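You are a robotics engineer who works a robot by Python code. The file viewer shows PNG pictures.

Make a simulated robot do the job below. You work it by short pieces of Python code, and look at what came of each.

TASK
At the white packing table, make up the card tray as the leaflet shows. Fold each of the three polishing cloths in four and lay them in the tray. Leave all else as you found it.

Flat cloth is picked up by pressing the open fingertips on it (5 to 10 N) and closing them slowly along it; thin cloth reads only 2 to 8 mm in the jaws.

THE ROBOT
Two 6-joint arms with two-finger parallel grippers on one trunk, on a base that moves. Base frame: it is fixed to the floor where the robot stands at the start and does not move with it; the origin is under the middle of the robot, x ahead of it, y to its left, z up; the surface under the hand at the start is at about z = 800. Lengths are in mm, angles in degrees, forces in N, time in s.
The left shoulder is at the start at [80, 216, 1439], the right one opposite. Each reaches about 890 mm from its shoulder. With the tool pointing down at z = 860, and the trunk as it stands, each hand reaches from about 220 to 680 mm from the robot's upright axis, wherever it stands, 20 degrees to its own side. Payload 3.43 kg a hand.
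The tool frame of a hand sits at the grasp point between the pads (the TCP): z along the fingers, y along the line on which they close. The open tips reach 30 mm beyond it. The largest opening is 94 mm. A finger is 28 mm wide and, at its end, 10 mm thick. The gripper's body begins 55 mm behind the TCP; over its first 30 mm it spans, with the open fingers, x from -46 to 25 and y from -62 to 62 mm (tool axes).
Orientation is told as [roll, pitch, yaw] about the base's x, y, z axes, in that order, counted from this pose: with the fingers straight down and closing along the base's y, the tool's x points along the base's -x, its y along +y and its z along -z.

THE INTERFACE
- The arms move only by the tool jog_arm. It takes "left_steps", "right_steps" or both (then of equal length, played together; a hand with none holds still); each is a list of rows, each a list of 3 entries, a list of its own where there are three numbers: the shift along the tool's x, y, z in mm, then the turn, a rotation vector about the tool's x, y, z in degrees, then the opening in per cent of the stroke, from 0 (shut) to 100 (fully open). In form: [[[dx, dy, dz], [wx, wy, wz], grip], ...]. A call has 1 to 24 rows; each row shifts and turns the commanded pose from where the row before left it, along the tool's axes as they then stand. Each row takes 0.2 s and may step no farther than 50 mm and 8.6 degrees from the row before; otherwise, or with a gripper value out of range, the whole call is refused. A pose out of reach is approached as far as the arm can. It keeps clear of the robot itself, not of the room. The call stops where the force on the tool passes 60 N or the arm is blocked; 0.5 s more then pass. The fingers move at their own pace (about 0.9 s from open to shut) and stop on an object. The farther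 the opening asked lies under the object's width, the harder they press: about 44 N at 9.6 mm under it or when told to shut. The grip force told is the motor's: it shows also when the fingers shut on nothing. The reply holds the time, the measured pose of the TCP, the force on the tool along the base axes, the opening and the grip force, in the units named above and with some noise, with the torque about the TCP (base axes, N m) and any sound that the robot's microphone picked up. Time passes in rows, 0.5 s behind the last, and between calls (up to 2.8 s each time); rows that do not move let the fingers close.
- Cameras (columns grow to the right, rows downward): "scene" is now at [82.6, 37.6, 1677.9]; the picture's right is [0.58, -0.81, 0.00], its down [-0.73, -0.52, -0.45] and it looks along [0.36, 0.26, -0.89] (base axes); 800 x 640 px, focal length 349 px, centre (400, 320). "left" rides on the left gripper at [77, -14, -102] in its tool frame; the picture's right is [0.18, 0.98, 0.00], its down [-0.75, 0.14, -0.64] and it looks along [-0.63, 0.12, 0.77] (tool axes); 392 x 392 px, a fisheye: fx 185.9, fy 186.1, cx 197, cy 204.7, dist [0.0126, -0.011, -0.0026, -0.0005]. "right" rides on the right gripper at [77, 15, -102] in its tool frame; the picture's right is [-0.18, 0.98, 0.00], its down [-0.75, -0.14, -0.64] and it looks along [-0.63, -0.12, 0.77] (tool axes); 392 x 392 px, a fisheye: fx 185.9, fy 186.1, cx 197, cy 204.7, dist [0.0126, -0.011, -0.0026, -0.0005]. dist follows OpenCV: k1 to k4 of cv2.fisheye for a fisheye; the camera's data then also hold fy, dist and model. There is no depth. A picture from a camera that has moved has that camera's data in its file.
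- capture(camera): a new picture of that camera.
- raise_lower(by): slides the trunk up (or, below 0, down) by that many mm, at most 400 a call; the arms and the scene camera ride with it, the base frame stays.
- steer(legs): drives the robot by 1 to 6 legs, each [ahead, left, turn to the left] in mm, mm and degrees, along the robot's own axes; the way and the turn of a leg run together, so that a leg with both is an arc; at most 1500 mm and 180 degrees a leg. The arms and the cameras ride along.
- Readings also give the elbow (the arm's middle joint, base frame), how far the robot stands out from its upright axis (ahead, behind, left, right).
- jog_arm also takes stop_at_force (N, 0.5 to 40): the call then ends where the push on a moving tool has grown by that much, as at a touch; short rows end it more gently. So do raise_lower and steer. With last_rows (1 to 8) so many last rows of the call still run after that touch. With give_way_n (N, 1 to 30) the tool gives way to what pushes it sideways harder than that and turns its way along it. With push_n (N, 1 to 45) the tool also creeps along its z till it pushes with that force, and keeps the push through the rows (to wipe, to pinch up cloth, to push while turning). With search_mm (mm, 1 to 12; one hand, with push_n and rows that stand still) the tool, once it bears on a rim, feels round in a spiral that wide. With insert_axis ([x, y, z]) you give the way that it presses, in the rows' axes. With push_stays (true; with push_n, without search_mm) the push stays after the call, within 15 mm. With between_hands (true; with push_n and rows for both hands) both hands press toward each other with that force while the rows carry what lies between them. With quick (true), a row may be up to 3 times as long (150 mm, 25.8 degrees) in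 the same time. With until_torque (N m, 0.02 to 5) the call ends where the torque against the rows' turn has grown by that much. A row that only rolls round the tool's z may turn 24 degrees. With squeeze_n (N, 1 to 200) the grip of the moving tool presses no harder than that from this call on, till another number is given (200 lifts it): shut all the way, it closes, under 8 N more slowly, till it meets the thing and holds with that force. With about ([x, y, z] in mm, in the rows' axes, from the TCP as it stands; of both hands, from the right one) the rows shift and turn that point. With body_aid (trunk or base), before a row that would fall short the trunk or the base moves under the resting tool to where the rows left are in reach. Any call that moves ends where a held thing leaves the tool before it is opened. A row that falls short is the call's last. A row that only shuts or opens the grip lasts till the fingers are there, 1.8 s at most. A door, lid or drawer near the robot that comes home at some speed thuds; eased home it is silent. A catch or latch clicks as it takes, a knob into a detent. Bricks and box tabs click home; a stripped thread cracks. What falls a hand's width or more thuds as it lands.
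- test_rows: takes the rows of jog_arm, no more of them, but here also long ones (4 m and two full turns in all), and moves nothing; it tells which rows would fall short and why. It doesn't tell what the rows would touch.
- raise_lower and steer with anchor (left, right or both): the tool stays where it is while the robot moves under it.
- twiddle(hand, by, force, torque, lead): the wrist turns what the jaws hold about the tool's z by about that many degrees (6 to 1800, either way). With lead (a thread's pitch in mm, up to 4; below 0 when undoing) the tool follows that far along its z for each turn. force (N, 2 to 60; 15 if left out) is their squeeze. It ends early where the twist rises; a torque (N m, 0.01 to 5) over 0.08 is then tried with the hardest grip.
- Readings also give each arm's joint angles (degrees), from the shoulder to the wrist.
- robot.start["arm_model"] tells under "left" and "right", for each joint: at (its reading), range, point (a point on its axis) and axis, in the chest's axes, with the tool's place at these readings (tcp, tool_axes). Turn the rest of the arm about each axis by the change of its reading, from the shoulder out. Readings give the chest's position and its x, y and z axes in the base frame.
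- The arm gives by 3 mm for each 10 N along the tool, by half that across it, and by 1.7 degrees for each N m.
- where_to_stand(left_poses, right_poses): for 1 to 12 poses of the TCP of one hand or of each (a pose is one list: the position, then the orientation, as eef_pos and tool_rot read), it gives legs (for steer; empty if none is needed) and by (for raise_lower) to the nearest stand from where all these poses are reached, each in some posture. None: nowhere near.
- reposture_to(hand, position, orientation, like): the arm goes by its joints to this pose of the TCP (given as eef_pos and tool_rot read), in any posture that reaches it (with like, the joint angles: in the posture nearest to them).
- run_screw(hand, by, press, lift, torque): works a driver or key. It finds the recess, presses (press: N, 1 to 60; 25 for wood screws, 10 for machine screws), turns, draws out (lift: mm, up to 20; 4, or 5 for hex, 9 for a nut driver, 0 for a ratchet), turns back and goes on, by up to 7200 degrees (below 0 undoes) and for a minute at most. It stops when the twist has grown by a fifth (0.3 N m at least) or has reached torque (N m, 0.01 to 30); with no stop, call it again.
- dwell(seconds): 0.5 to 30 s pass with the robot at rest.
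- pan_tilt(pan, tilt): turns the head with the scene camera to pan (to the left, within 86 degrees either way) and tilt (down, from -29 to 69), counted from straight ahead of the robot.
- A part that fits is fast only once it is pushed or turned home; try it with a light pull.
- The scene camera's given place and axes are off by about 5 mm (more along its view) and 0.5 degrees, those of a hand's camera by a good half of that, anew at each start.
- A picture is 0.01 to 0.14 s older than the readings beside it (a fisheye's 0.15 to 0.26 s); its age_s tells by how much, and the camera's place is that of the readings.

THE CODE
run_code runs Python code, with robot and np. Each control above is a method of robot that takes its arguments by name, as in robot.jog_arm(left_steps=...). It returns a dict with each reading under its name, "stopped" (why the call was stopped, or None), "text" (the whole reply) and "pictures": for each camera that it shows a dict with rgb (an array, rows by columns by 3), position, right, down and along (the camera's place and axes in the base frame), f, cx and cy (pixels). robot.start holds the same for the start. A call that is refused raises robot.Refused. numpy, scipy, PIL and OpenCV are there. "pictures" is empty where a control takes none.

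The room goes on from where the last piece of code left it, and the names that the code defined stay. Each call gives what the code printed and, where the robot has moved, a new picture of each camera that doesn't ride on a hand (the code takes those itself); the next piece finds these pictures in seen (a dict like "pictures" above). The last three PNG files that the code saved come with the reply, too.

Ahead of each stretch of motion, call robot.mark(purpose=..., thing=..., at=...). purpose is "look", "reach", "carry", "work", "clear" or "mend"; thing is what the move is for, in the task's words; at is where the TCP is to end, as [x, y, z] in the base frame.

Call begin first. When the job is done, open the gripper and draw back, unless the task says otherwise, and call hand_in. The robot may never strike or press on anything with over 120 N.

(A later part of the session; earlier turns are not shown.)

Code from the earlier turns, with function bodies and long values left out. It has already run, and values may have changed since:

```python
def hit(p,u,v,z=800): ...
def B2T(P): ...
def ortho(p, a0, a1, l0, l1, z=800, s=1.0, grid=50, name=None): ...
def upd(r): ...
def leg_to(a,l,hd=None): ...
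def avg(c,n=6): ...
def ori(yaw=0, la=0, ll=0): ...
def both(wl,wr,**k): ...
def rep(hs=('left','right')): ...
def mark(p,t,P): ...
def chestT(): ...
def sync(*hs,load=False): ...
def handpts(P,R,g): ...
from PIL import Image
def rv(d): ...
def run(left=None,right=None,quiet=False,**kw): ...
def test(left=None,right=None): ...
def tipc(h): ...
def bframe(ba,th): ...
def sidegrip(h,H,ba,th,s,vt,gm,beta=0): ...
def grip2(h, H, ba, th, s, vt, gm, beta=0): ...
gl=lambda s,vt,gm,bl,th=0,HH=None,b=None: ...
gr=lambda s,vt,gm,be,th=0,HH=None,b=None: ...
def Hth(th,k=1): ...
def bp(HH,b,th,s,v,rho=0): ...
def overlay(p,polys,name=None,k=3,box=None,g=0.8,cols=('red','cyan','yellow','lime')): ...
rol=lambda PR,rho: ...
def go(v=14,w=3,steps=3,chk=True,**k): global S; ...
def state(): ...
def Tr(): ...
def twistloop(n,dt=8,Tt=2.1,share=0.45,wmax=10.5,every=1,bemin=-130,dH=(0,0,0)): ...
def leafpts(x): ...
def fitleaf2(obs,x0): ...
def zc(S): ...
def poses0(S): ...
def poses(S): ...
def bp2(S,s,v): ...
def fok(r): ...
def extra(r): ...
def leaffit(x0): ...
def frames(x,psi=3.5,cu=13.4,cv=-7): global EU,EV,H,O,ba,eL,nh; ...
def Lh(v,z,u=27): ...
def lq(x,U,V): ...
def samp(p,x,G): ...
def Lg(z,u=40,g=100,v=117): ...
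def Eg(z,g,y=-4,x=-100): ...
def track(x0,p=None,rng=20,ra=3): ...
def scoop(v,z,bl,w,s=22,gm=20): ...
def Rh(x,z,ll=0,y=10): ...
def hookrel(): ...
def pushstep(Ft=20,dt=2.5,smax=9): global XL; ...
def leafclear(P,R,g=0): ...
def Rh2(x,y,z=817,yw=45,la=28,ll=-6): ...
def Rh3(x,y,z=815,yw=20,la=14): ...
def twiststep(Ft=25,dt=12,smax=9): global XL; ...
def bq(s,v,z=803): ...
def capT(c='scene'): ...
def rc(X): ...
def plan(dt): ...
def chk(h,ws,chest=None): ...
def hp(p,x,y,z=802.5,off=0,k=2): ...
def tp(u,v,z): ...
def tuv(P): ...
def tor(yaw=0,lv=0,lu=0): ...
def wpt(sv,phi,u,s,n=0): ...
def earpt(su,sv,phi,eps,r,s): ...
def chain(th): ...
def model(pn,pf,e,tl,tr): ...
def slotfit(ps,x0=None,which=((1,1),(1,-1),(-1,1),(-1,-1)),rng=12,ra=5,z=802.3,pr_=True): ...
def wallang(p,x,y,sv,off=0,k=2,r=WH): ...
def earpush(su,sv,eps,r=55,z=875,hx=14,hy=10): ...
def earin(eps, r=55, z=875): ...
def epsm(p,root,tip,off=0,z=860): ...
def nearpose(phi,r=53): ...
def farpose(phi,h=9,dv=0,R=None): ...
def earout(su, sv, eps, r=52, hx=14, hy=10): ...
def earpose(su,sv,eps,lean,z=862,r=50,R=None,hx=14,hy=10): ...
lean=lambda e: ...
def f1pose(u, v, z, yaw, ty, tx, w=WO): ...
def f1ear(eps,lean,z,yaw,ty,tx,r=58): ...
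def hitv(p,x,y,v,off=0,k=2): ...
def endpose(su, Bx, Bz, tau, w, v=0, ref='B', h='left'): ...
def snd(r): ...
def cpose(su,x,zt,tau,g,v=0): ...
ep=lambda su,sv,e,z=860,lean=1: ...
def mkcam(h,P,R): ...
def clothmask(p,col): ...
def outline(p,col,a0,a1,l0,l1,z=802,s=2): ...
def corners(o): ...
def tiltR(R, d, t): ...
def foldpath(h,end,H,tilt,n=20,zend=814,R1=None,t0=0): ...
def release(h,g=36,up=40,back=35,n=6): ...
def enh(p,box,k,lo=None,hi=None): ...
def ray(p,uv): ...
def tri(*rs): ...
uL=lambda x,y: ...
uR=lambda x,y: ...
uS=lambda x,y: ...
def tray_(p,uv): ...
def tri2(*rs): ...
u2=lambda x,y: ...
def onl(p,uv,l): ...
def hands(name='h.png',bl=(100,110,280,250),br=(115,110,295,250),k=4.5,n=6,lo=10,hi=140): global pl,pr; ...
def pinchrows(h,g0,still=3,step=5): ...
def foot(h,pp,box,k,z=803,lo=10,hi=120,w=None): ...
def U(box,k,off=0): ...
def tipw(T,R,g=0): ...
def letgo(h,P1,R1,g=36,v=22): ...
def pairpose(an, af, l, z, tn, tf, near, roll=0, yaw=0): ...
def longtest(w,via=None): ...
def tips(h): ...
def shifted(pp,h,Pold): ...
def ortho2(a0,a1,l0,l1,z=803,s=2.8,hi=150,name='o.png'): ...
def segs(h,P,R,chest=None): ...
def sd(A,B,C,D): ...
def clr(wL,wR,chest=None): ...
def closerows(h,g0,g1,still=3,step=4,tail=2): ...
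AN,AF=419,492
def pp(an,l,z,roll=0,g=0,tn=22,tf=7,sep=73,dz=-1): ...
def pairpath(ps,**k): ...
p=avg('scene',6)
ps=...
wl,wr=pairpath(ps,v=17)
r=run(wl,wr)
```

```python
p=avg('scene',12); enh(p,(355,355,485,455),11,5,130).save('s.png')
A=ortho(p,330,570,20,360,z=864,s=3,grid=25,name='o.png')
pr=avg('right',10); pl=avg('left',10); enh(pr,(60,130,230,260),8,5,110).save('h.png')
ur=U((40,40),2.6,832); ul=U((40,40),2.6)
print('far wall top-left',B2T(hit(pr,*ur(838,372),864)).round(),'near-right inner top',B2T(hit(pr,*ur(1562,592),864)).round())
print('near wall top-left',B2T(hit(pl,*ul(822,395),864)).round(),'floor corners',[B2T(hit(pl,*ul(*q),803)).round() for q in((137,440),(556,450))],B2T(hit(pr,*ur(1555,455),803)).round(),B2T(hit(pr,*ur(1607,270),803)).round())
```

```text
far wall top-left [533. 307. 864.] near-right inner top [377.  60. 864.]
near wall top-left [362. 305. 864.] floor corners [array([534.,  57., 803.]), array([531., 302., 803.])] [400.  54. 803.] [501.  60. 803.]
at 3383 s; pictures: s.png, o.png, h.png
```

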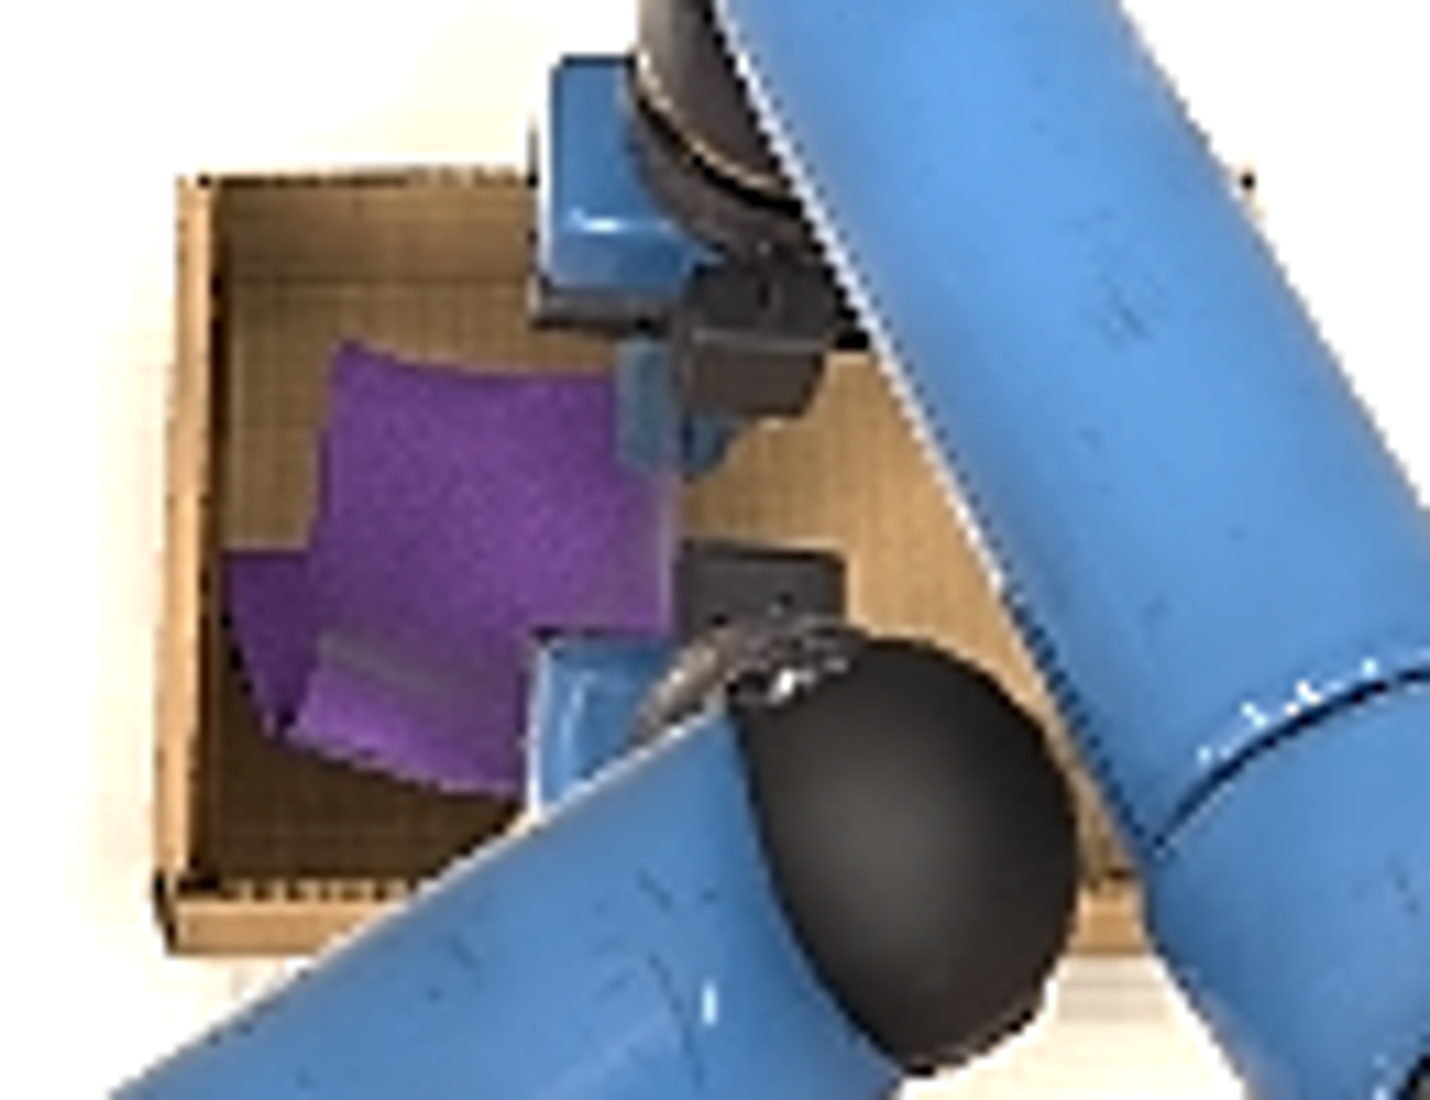

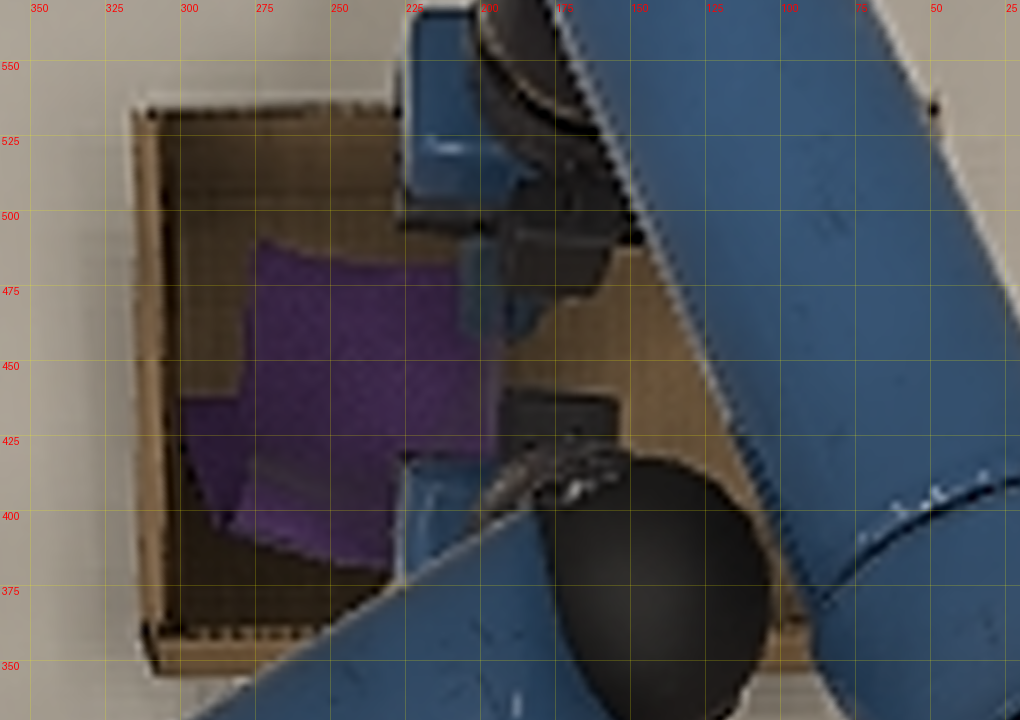

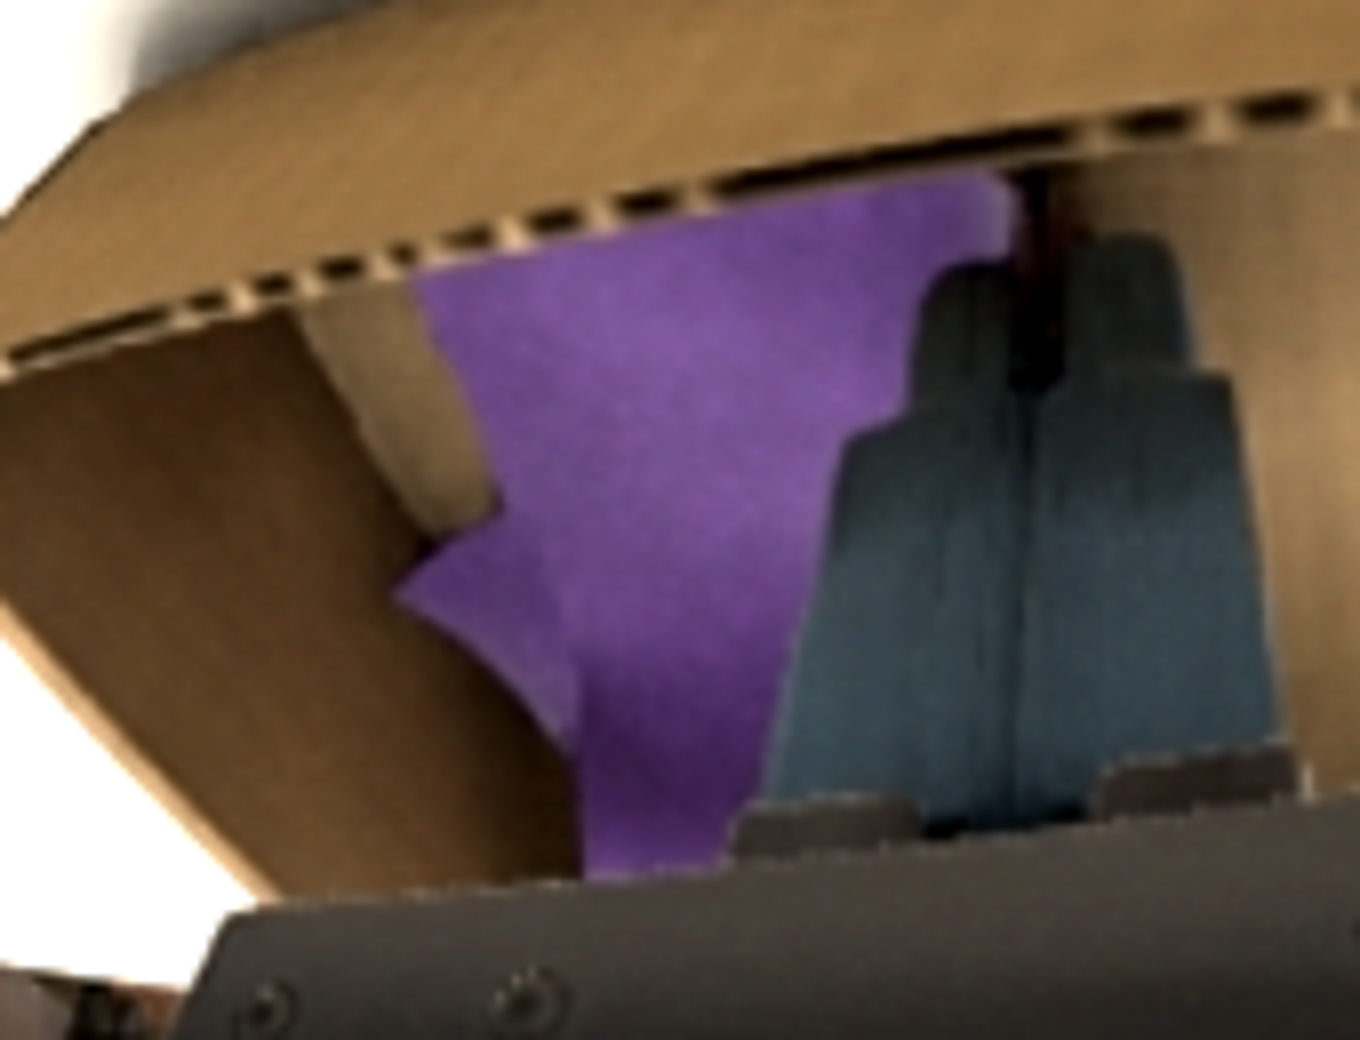

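```python
enh(pl,(205,160,315,225),13,5,120).save('h.png')
ur=U((60,130),8); us=U((355,355),11)
print('point',tri2(tray_(pr,ur(397,597)),tray_(p,us(222,553))))
print('junction',tri2(tray_(pr,ur(500,515)),tray_(p,us(305,553))))
for q in((345,345),(275,735),(325,630)): print(q,[B2T(hit(p,*us(*q),z)).round() for z in(808,825,840)])
p2=avg('scene',30); im=p2['rgb'][380:435,370:425].astype(float); g=im[...,2]*0.6+im[...,0]*0.4
Image.fromarray((np.clip((g-25)/(95-25),0,1)*255).astype(np.uint8)).resize((1100,1100),Image.BICUBIC).save('s.png')
```

```text
point (array([452.9, 304.2, 815. ]), [0.3, 0.3])
junction (array([457.3, 285.2, 804.8]), [1.2, 1.2])
(345, 345) [array([511., 276., 808.]), array([504., 275., 825.]), array([498., 274., 840.])]
(275, 735) [array([410., 290., 808.]), array([405., 289., 825.]), array([401., 288., 840.])]
(325, 630) [array([436., 278., 808.]), array([431., 278., 825.]), array([426., 277., 840.])]
at 3383 s; pictures: h.png, s.png
```

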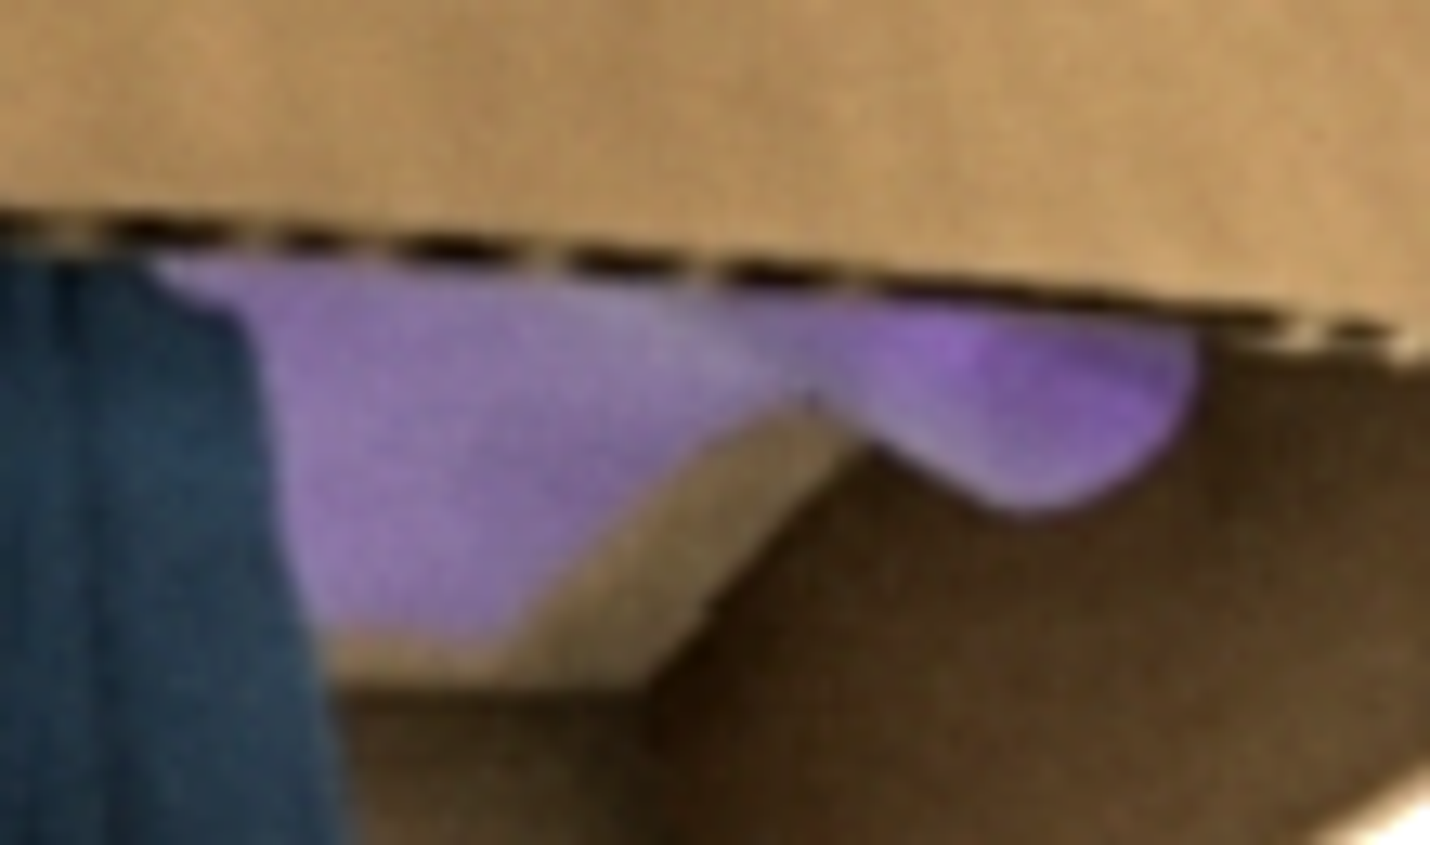

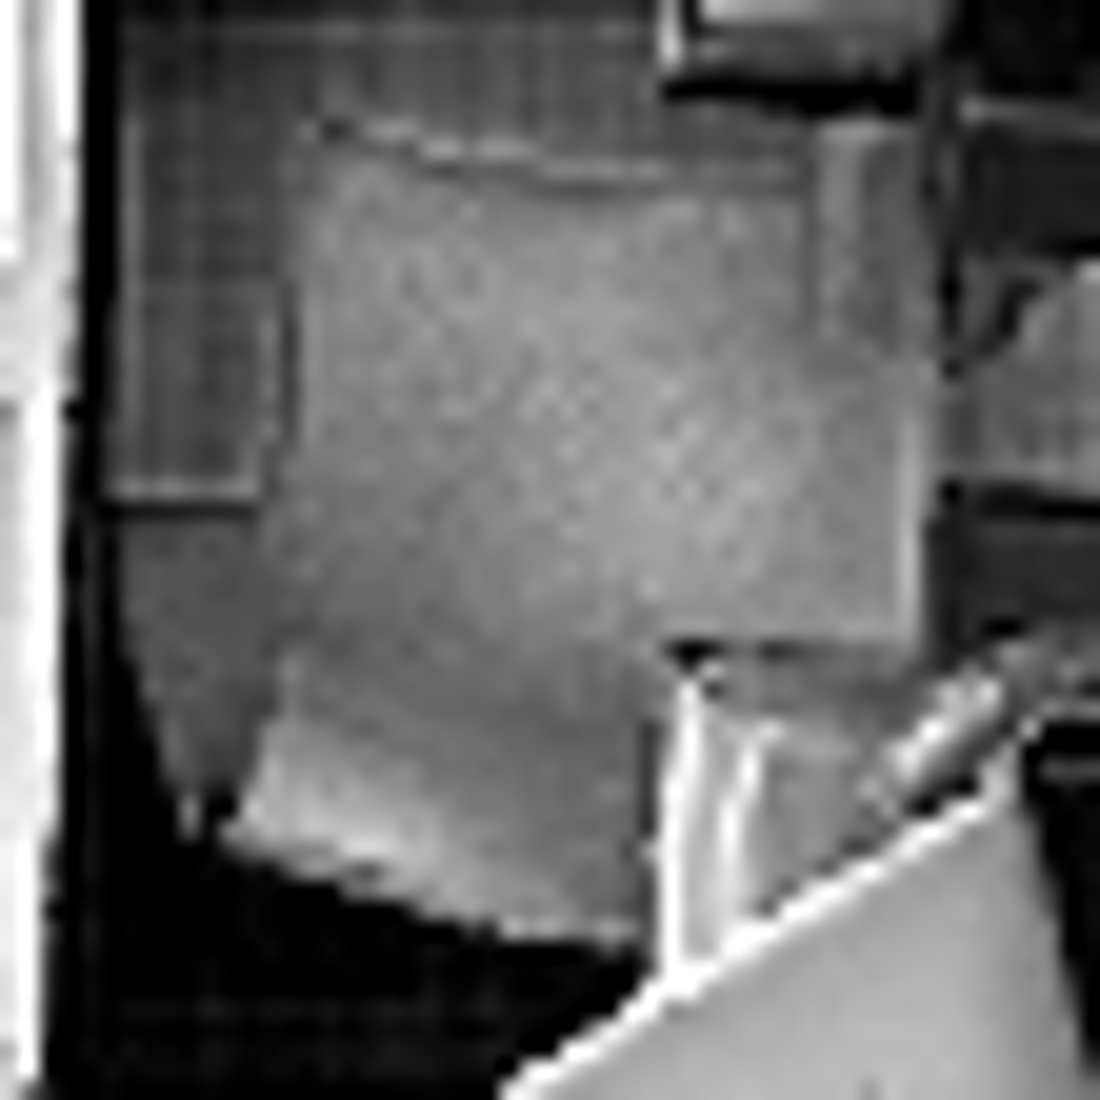

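```python
mark('carry','purple polishing cloth (to the right end of the tray)',[403,110,845])
r=upd(robot.steer(legs=[leg_to(43,236-78)])); print(r['stopped'],extra(r)); sync(); rep(); print(chestT()[0],tips('left'),tips('right'))
hands(bl=(40,40,360,290),br=(40,40,360,290),k=2.6,hi=130)
p=avg('scene',16); enh(p,(335,355,465,455),11,5,130).save('s.png')
```

```text
None []
left P [404.2 101.9 852. ] cmd-meas [0. 0. 0.] z [ 0.38  0.11 -0.92] F [1.5 2.2 0.8] w 2.8 gf 44.1 J [-54.7, 1.8, 0.0, 75.9, -23.1, -71.5, 59.4]
right P [491.8 101.2 852.4] cmd-meas [0. 0. 0.] z [-0.12  0.12 -0.98] F [-0.4 -1.6 -0.4] w 3.5 gf 43.6 J [-20.0, 12.7, 0.0, 64.7, 9.0, -81.7, -161.7]
[  44.37591286  149.42877353 1505.3       ] [415.47445748 105.31187625 824.42244705] [488.19129021 104.89798944 822.85841114]
at 3386 s; pictures: scene, h.png, s.png
```

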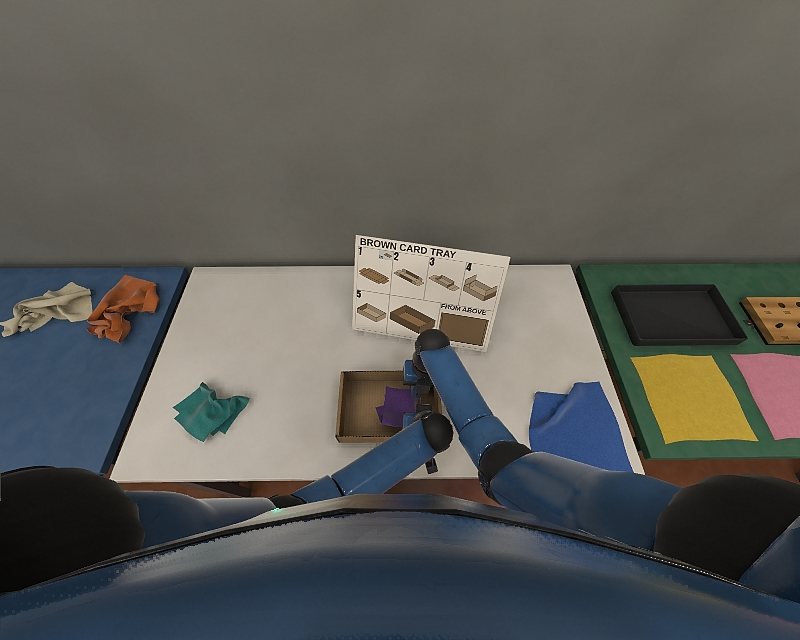

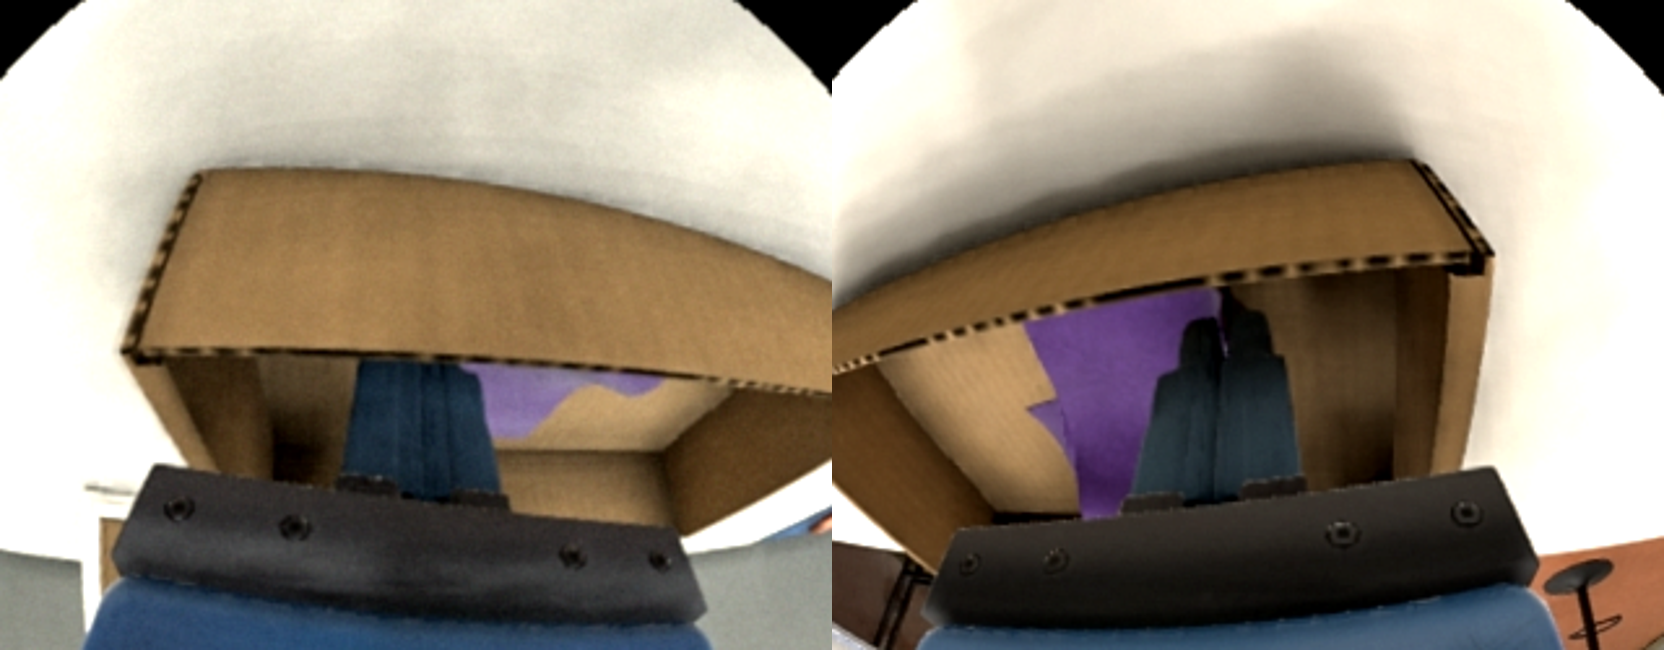

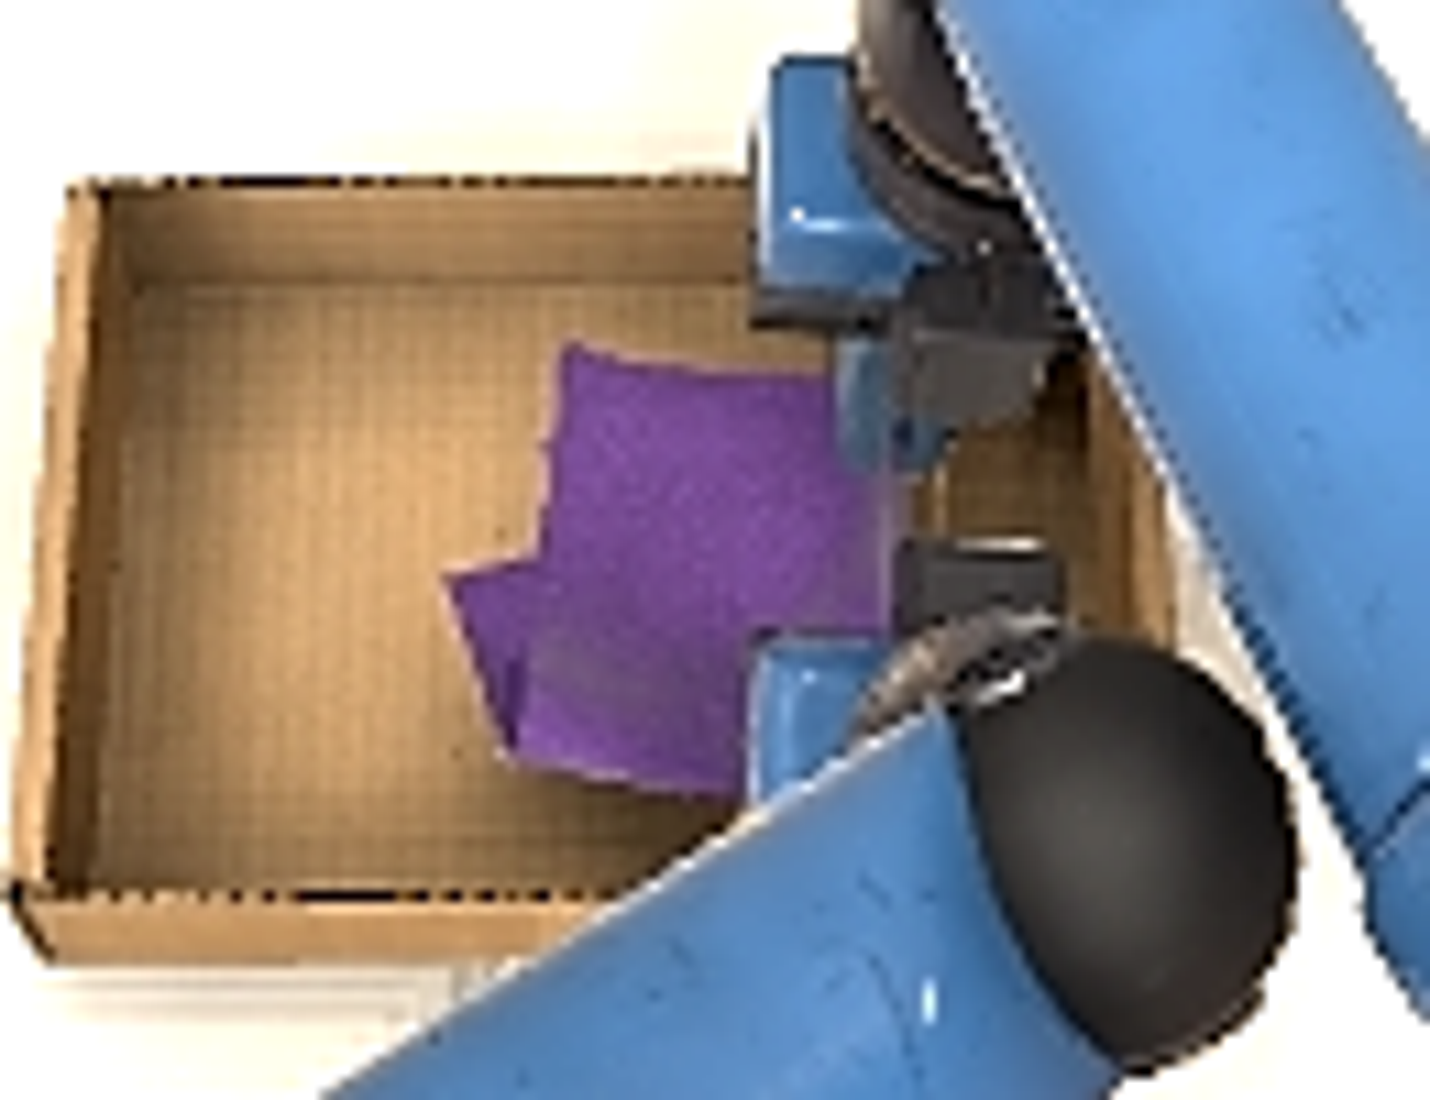

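```python
def lowest(w,h):
    X=handpts(w[0],w[1],0)[4:]; return X[np.argmin(X[:,2])].round()
for l,z,roll in((130,845,14),(165,875,24),(200,900,33),(230,915,40),(260,915,45),(290,915,50)):
    a,b=pp(415,l,z,roll); print(l,z,roll,clr(a,b),lowest(a,'left'),[e[:110] for e in longtest({'left':a,'right':b})])
```

```text
130 845 14 [  91.   91.  187.  -80.  -83.   57. -164.   69.    0.] [360.  53. 897.] ['every row is in reach']
165 875 24 [  85.   85.  186.  -90.  -84.   52. -165.   73.    0.] [360.  80. 913.] ['left hand would fall short: row 1 (row 1: the arm would meet the other arm; short by 34.0 mm and 8.0 degrees; ']
200 900 33 [  84.   84.  186.  -98.  -83.   47. -166.   75.    0.] [360. 110. 924.] ['left hand would fall short: row 1 (row 1: the arm would meet the other arm; short by 74.0 mm and 18.0 degrees;']
230 915 40 [  88.   88.  186. -102.  -80.   43. -168.   74.    0.] [360. 138. 928.] ['left hand would fall short: row 1 (row 1: the arm would meet the other arm; short by 87.0 mm and 20.0 degrees;', 'right hand would fall short: row 1 (row 1: the arm would meet the other arm; short by 23.0 mm and 5.0 degrees;']
260 915 45 [  97.   97.  186. -102.  -76.   41. -170.   69.    0.] [360. 167. 920.] ['every row is in reach']
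290 915 50 [ 108.  108.  186. -102.  -71.   39. -174.   64.    2.] [360. 197. 912.] ['every row is in reach']
at 3386 s; pictures: scene
```

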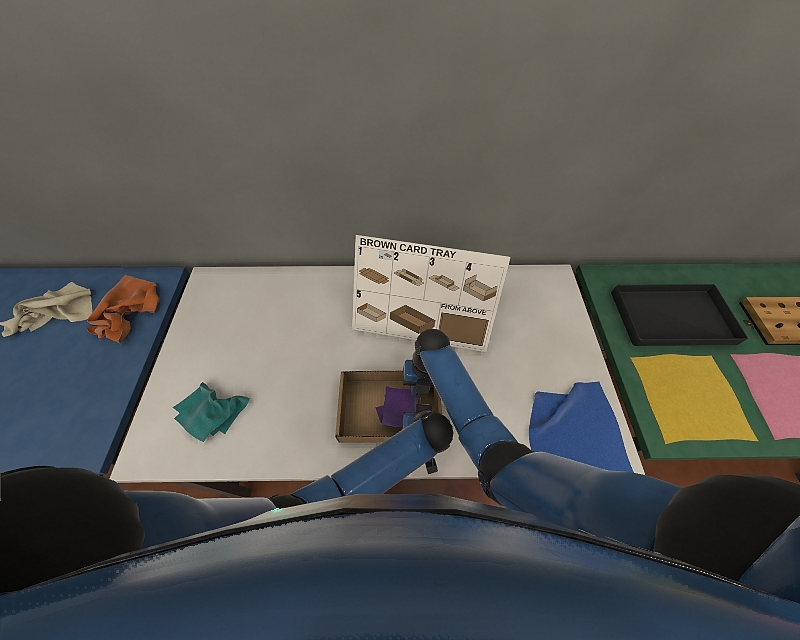

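```python
mark('mend','purple polishing cloth (lower half looks tucked)',[404,150,910])
wl,wr=pairpath([pp(415.5,122,850,7),pp(415.5,155,882,8)],v=13)
print([clr(a,b)[0] for a,b in zip(wl,wr)]); assert test(wl,wr); run(wl,wr)
pl=avg('left',12); pr=avg('right',12)
enh(pl,(140,110,310,230),8,5,120).save('h.png'); enh(pr,(90,110,260,240),8,5,120).save('o.png')
p=avg('scene',16); enh(p,(335,355,465,455),11,5,130).save('s.png')
```

```text
[np.float64(97.0), np.float64(95.0), np.float64(93.0), np.float64(92.0), np.float64(92.0), np.float64(92.0), np.float64(92.0), np.float64(93.0)]
left P [404.  153.  909.4] cmd-meas [ 0.3 -1.9  0.1] z [ 0.37  0.13 -0.92] F [2.6 1.8 1.7] w 2.4 gf 43.6 J [-49.9, -6.1, 0.0, 95.0, -22.0, -80.7, 50.7]
right P [492.  152.9 910.1] cmd-meas [ 0.2 -2.   0.4] z [-0.12  0.14 -0.98] F [ 0.  -0.8 -0.7] w 3.5 gf 44.1 J [-25.7, 13.4, 0.0, 74.4, 10.1, -90.7, -155.2]
at 3388 s; pictures: scene, h.png, o.png, s.png
```

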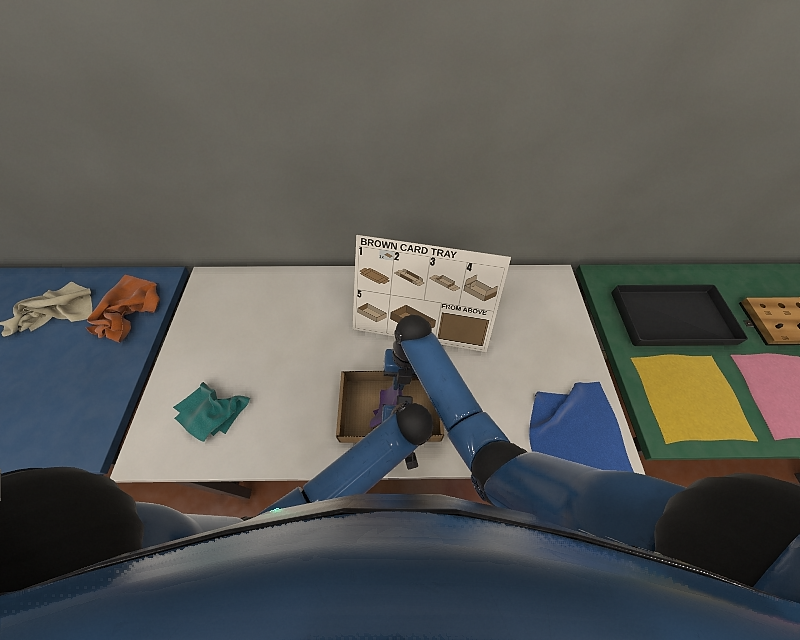

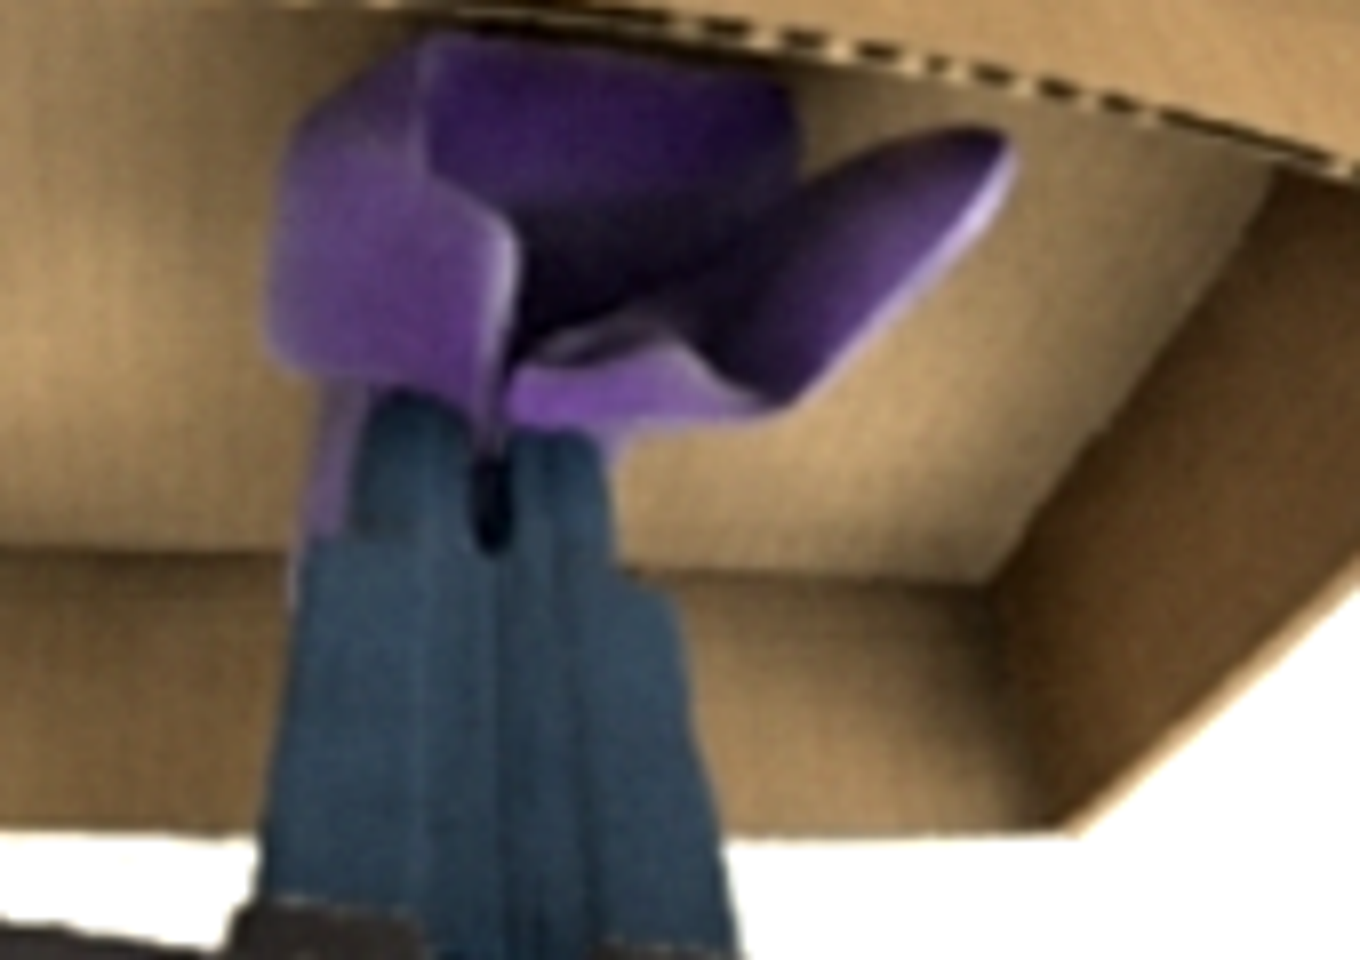

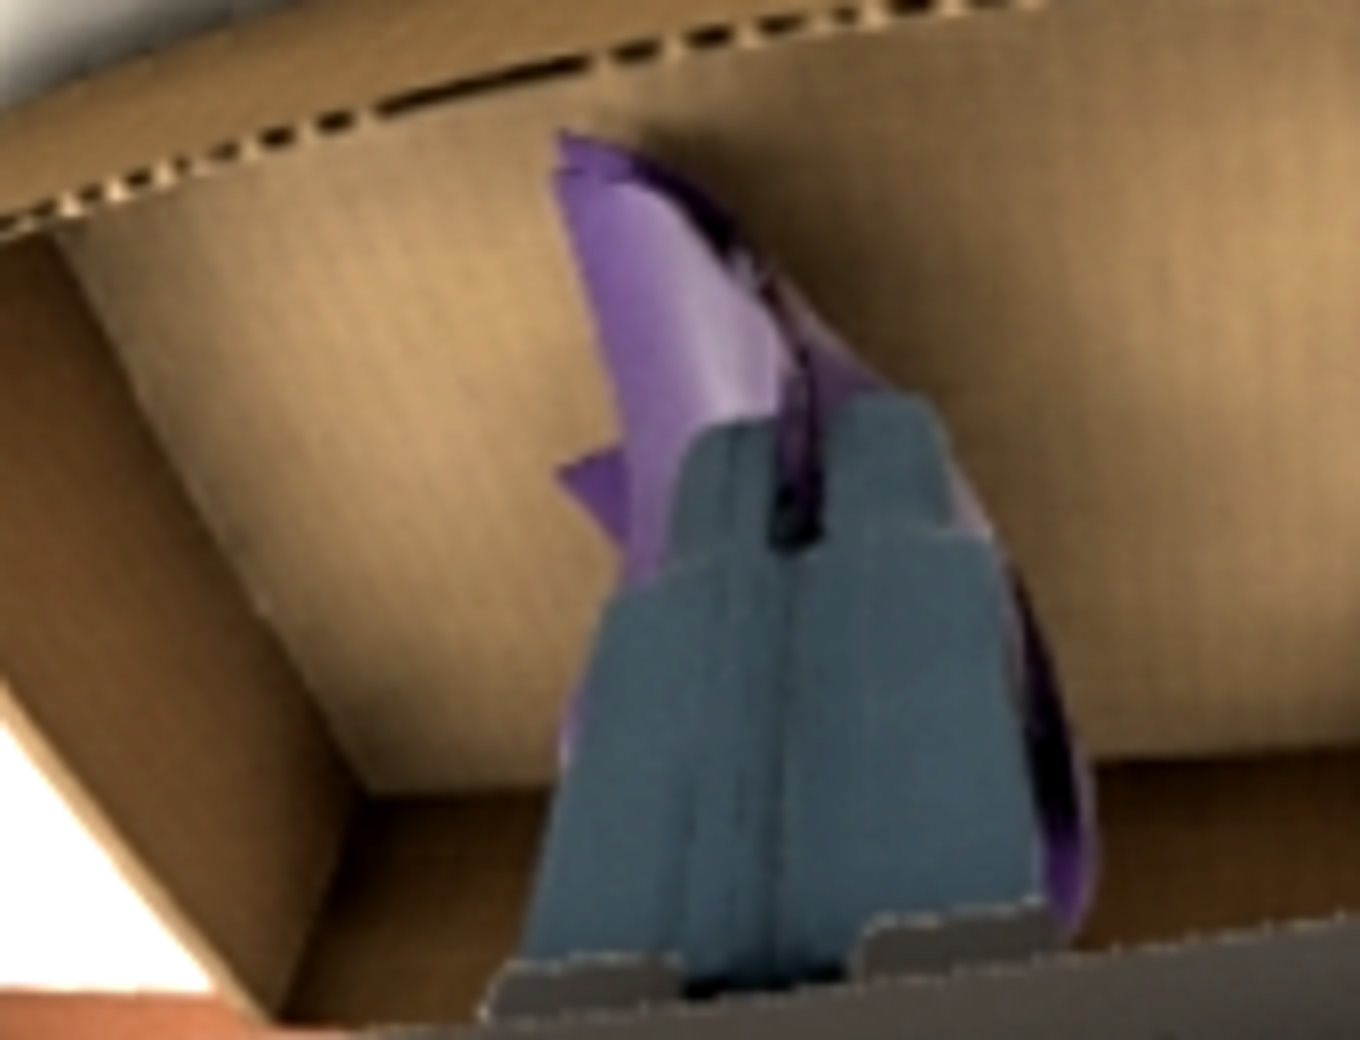

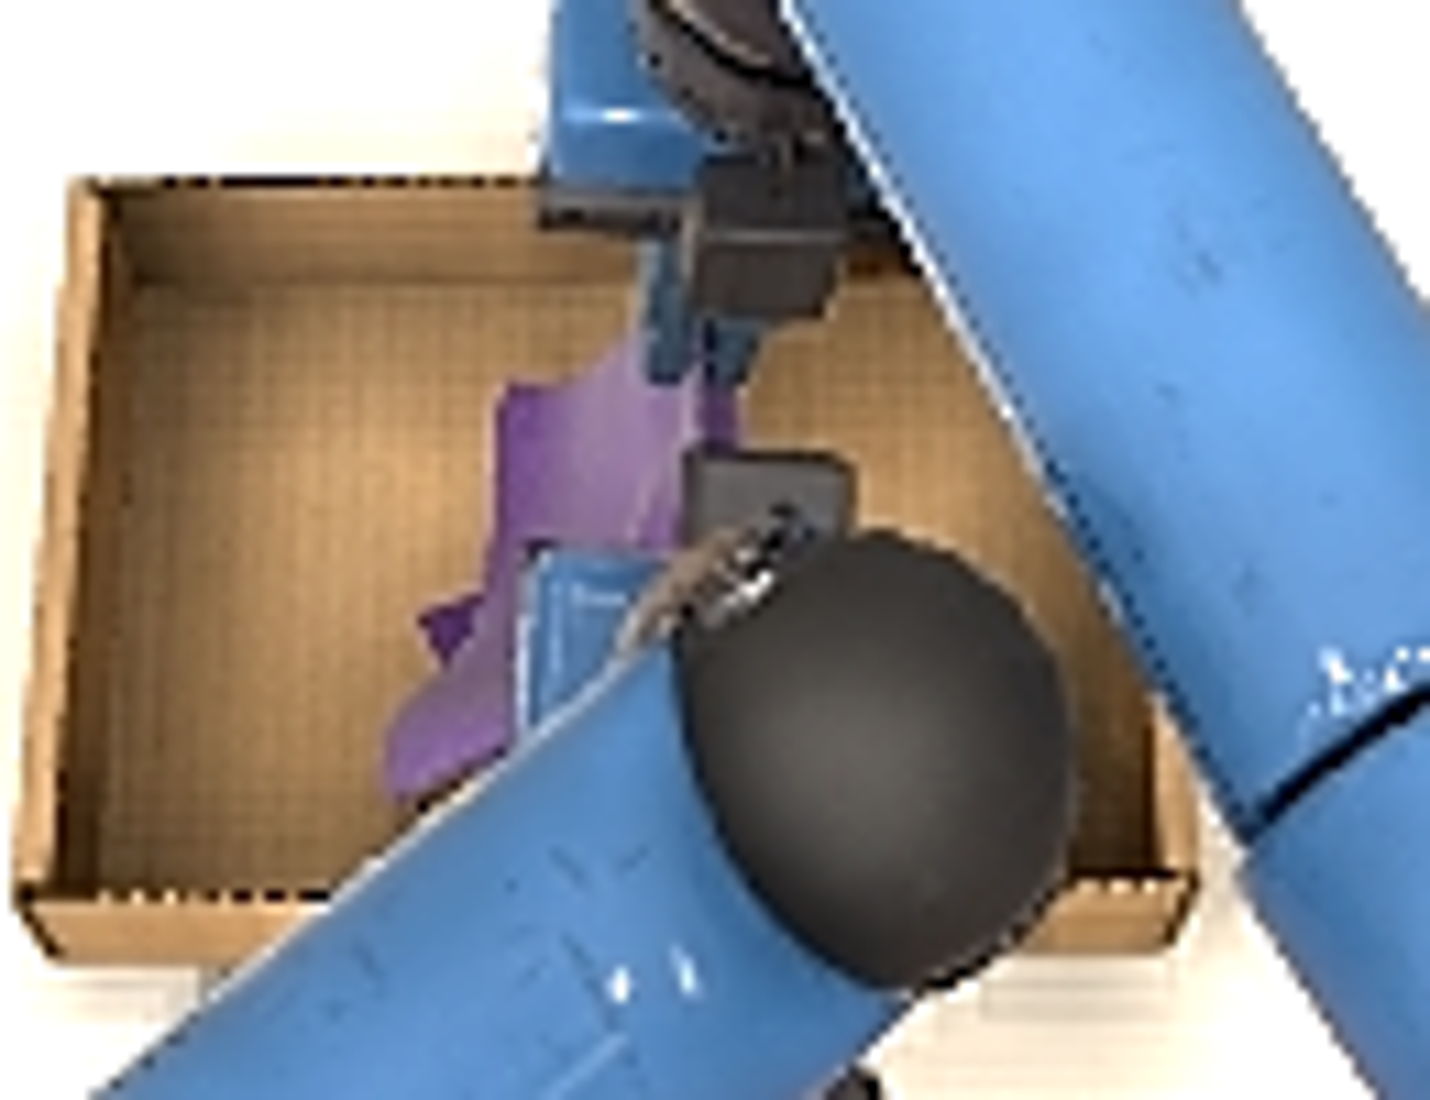

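```python
mark('mend','purple polishing cloth (hang it out again)',[404,212,950])
wl,wr=pairpath([pp(415.5,190,908,15),pp(415.5,225,926,26)],v=13)
print([clr(a,b)[0] for a,b in zip(wl,wr)]); assert test(wl,wr); run(wl,wr)
pl=avg('left',12); pr=avg('right',12)
enh(pl,(120,100,300,230),7.5,5,120).save('h.png'); enh(pr,(100,100,280,240),7.5,5,120).save('o.png')
p=avg('scene',16); enh(p,(335,355,465,455),11,5,130).save('s.png')
```

```text
[np.float64(91.0), np.float64(91.0), np.float64(91.0), np.float64(91.0), np.float64(91.0), np.float64(91.0), np.float64(91.0)]
left P [404.  214.8 951.1] cmd-meas [ 0.3 -2.  -0.1] z [ 0.38  0.4  -0.83] F [4.1 1.7 0.9] w 2.8 gf 43.7 J [-49.3, -7.0, 0.0, 100.3, -33.4, -96.4, 41.5]
right P [491.9 214.  951.6] cmd-meas [ 0.3 -2.1  0.2] z [-0.12  0.43 -0.89] F [-0.4 -0.5 -1.1] w 3.5 gf 44.2 J [-25.7, 13.0, 0.0, 79.0, 26.3, -87.6, -156.3]
at 3391 s; pictures: scene, h.png, o.png, s.png
```

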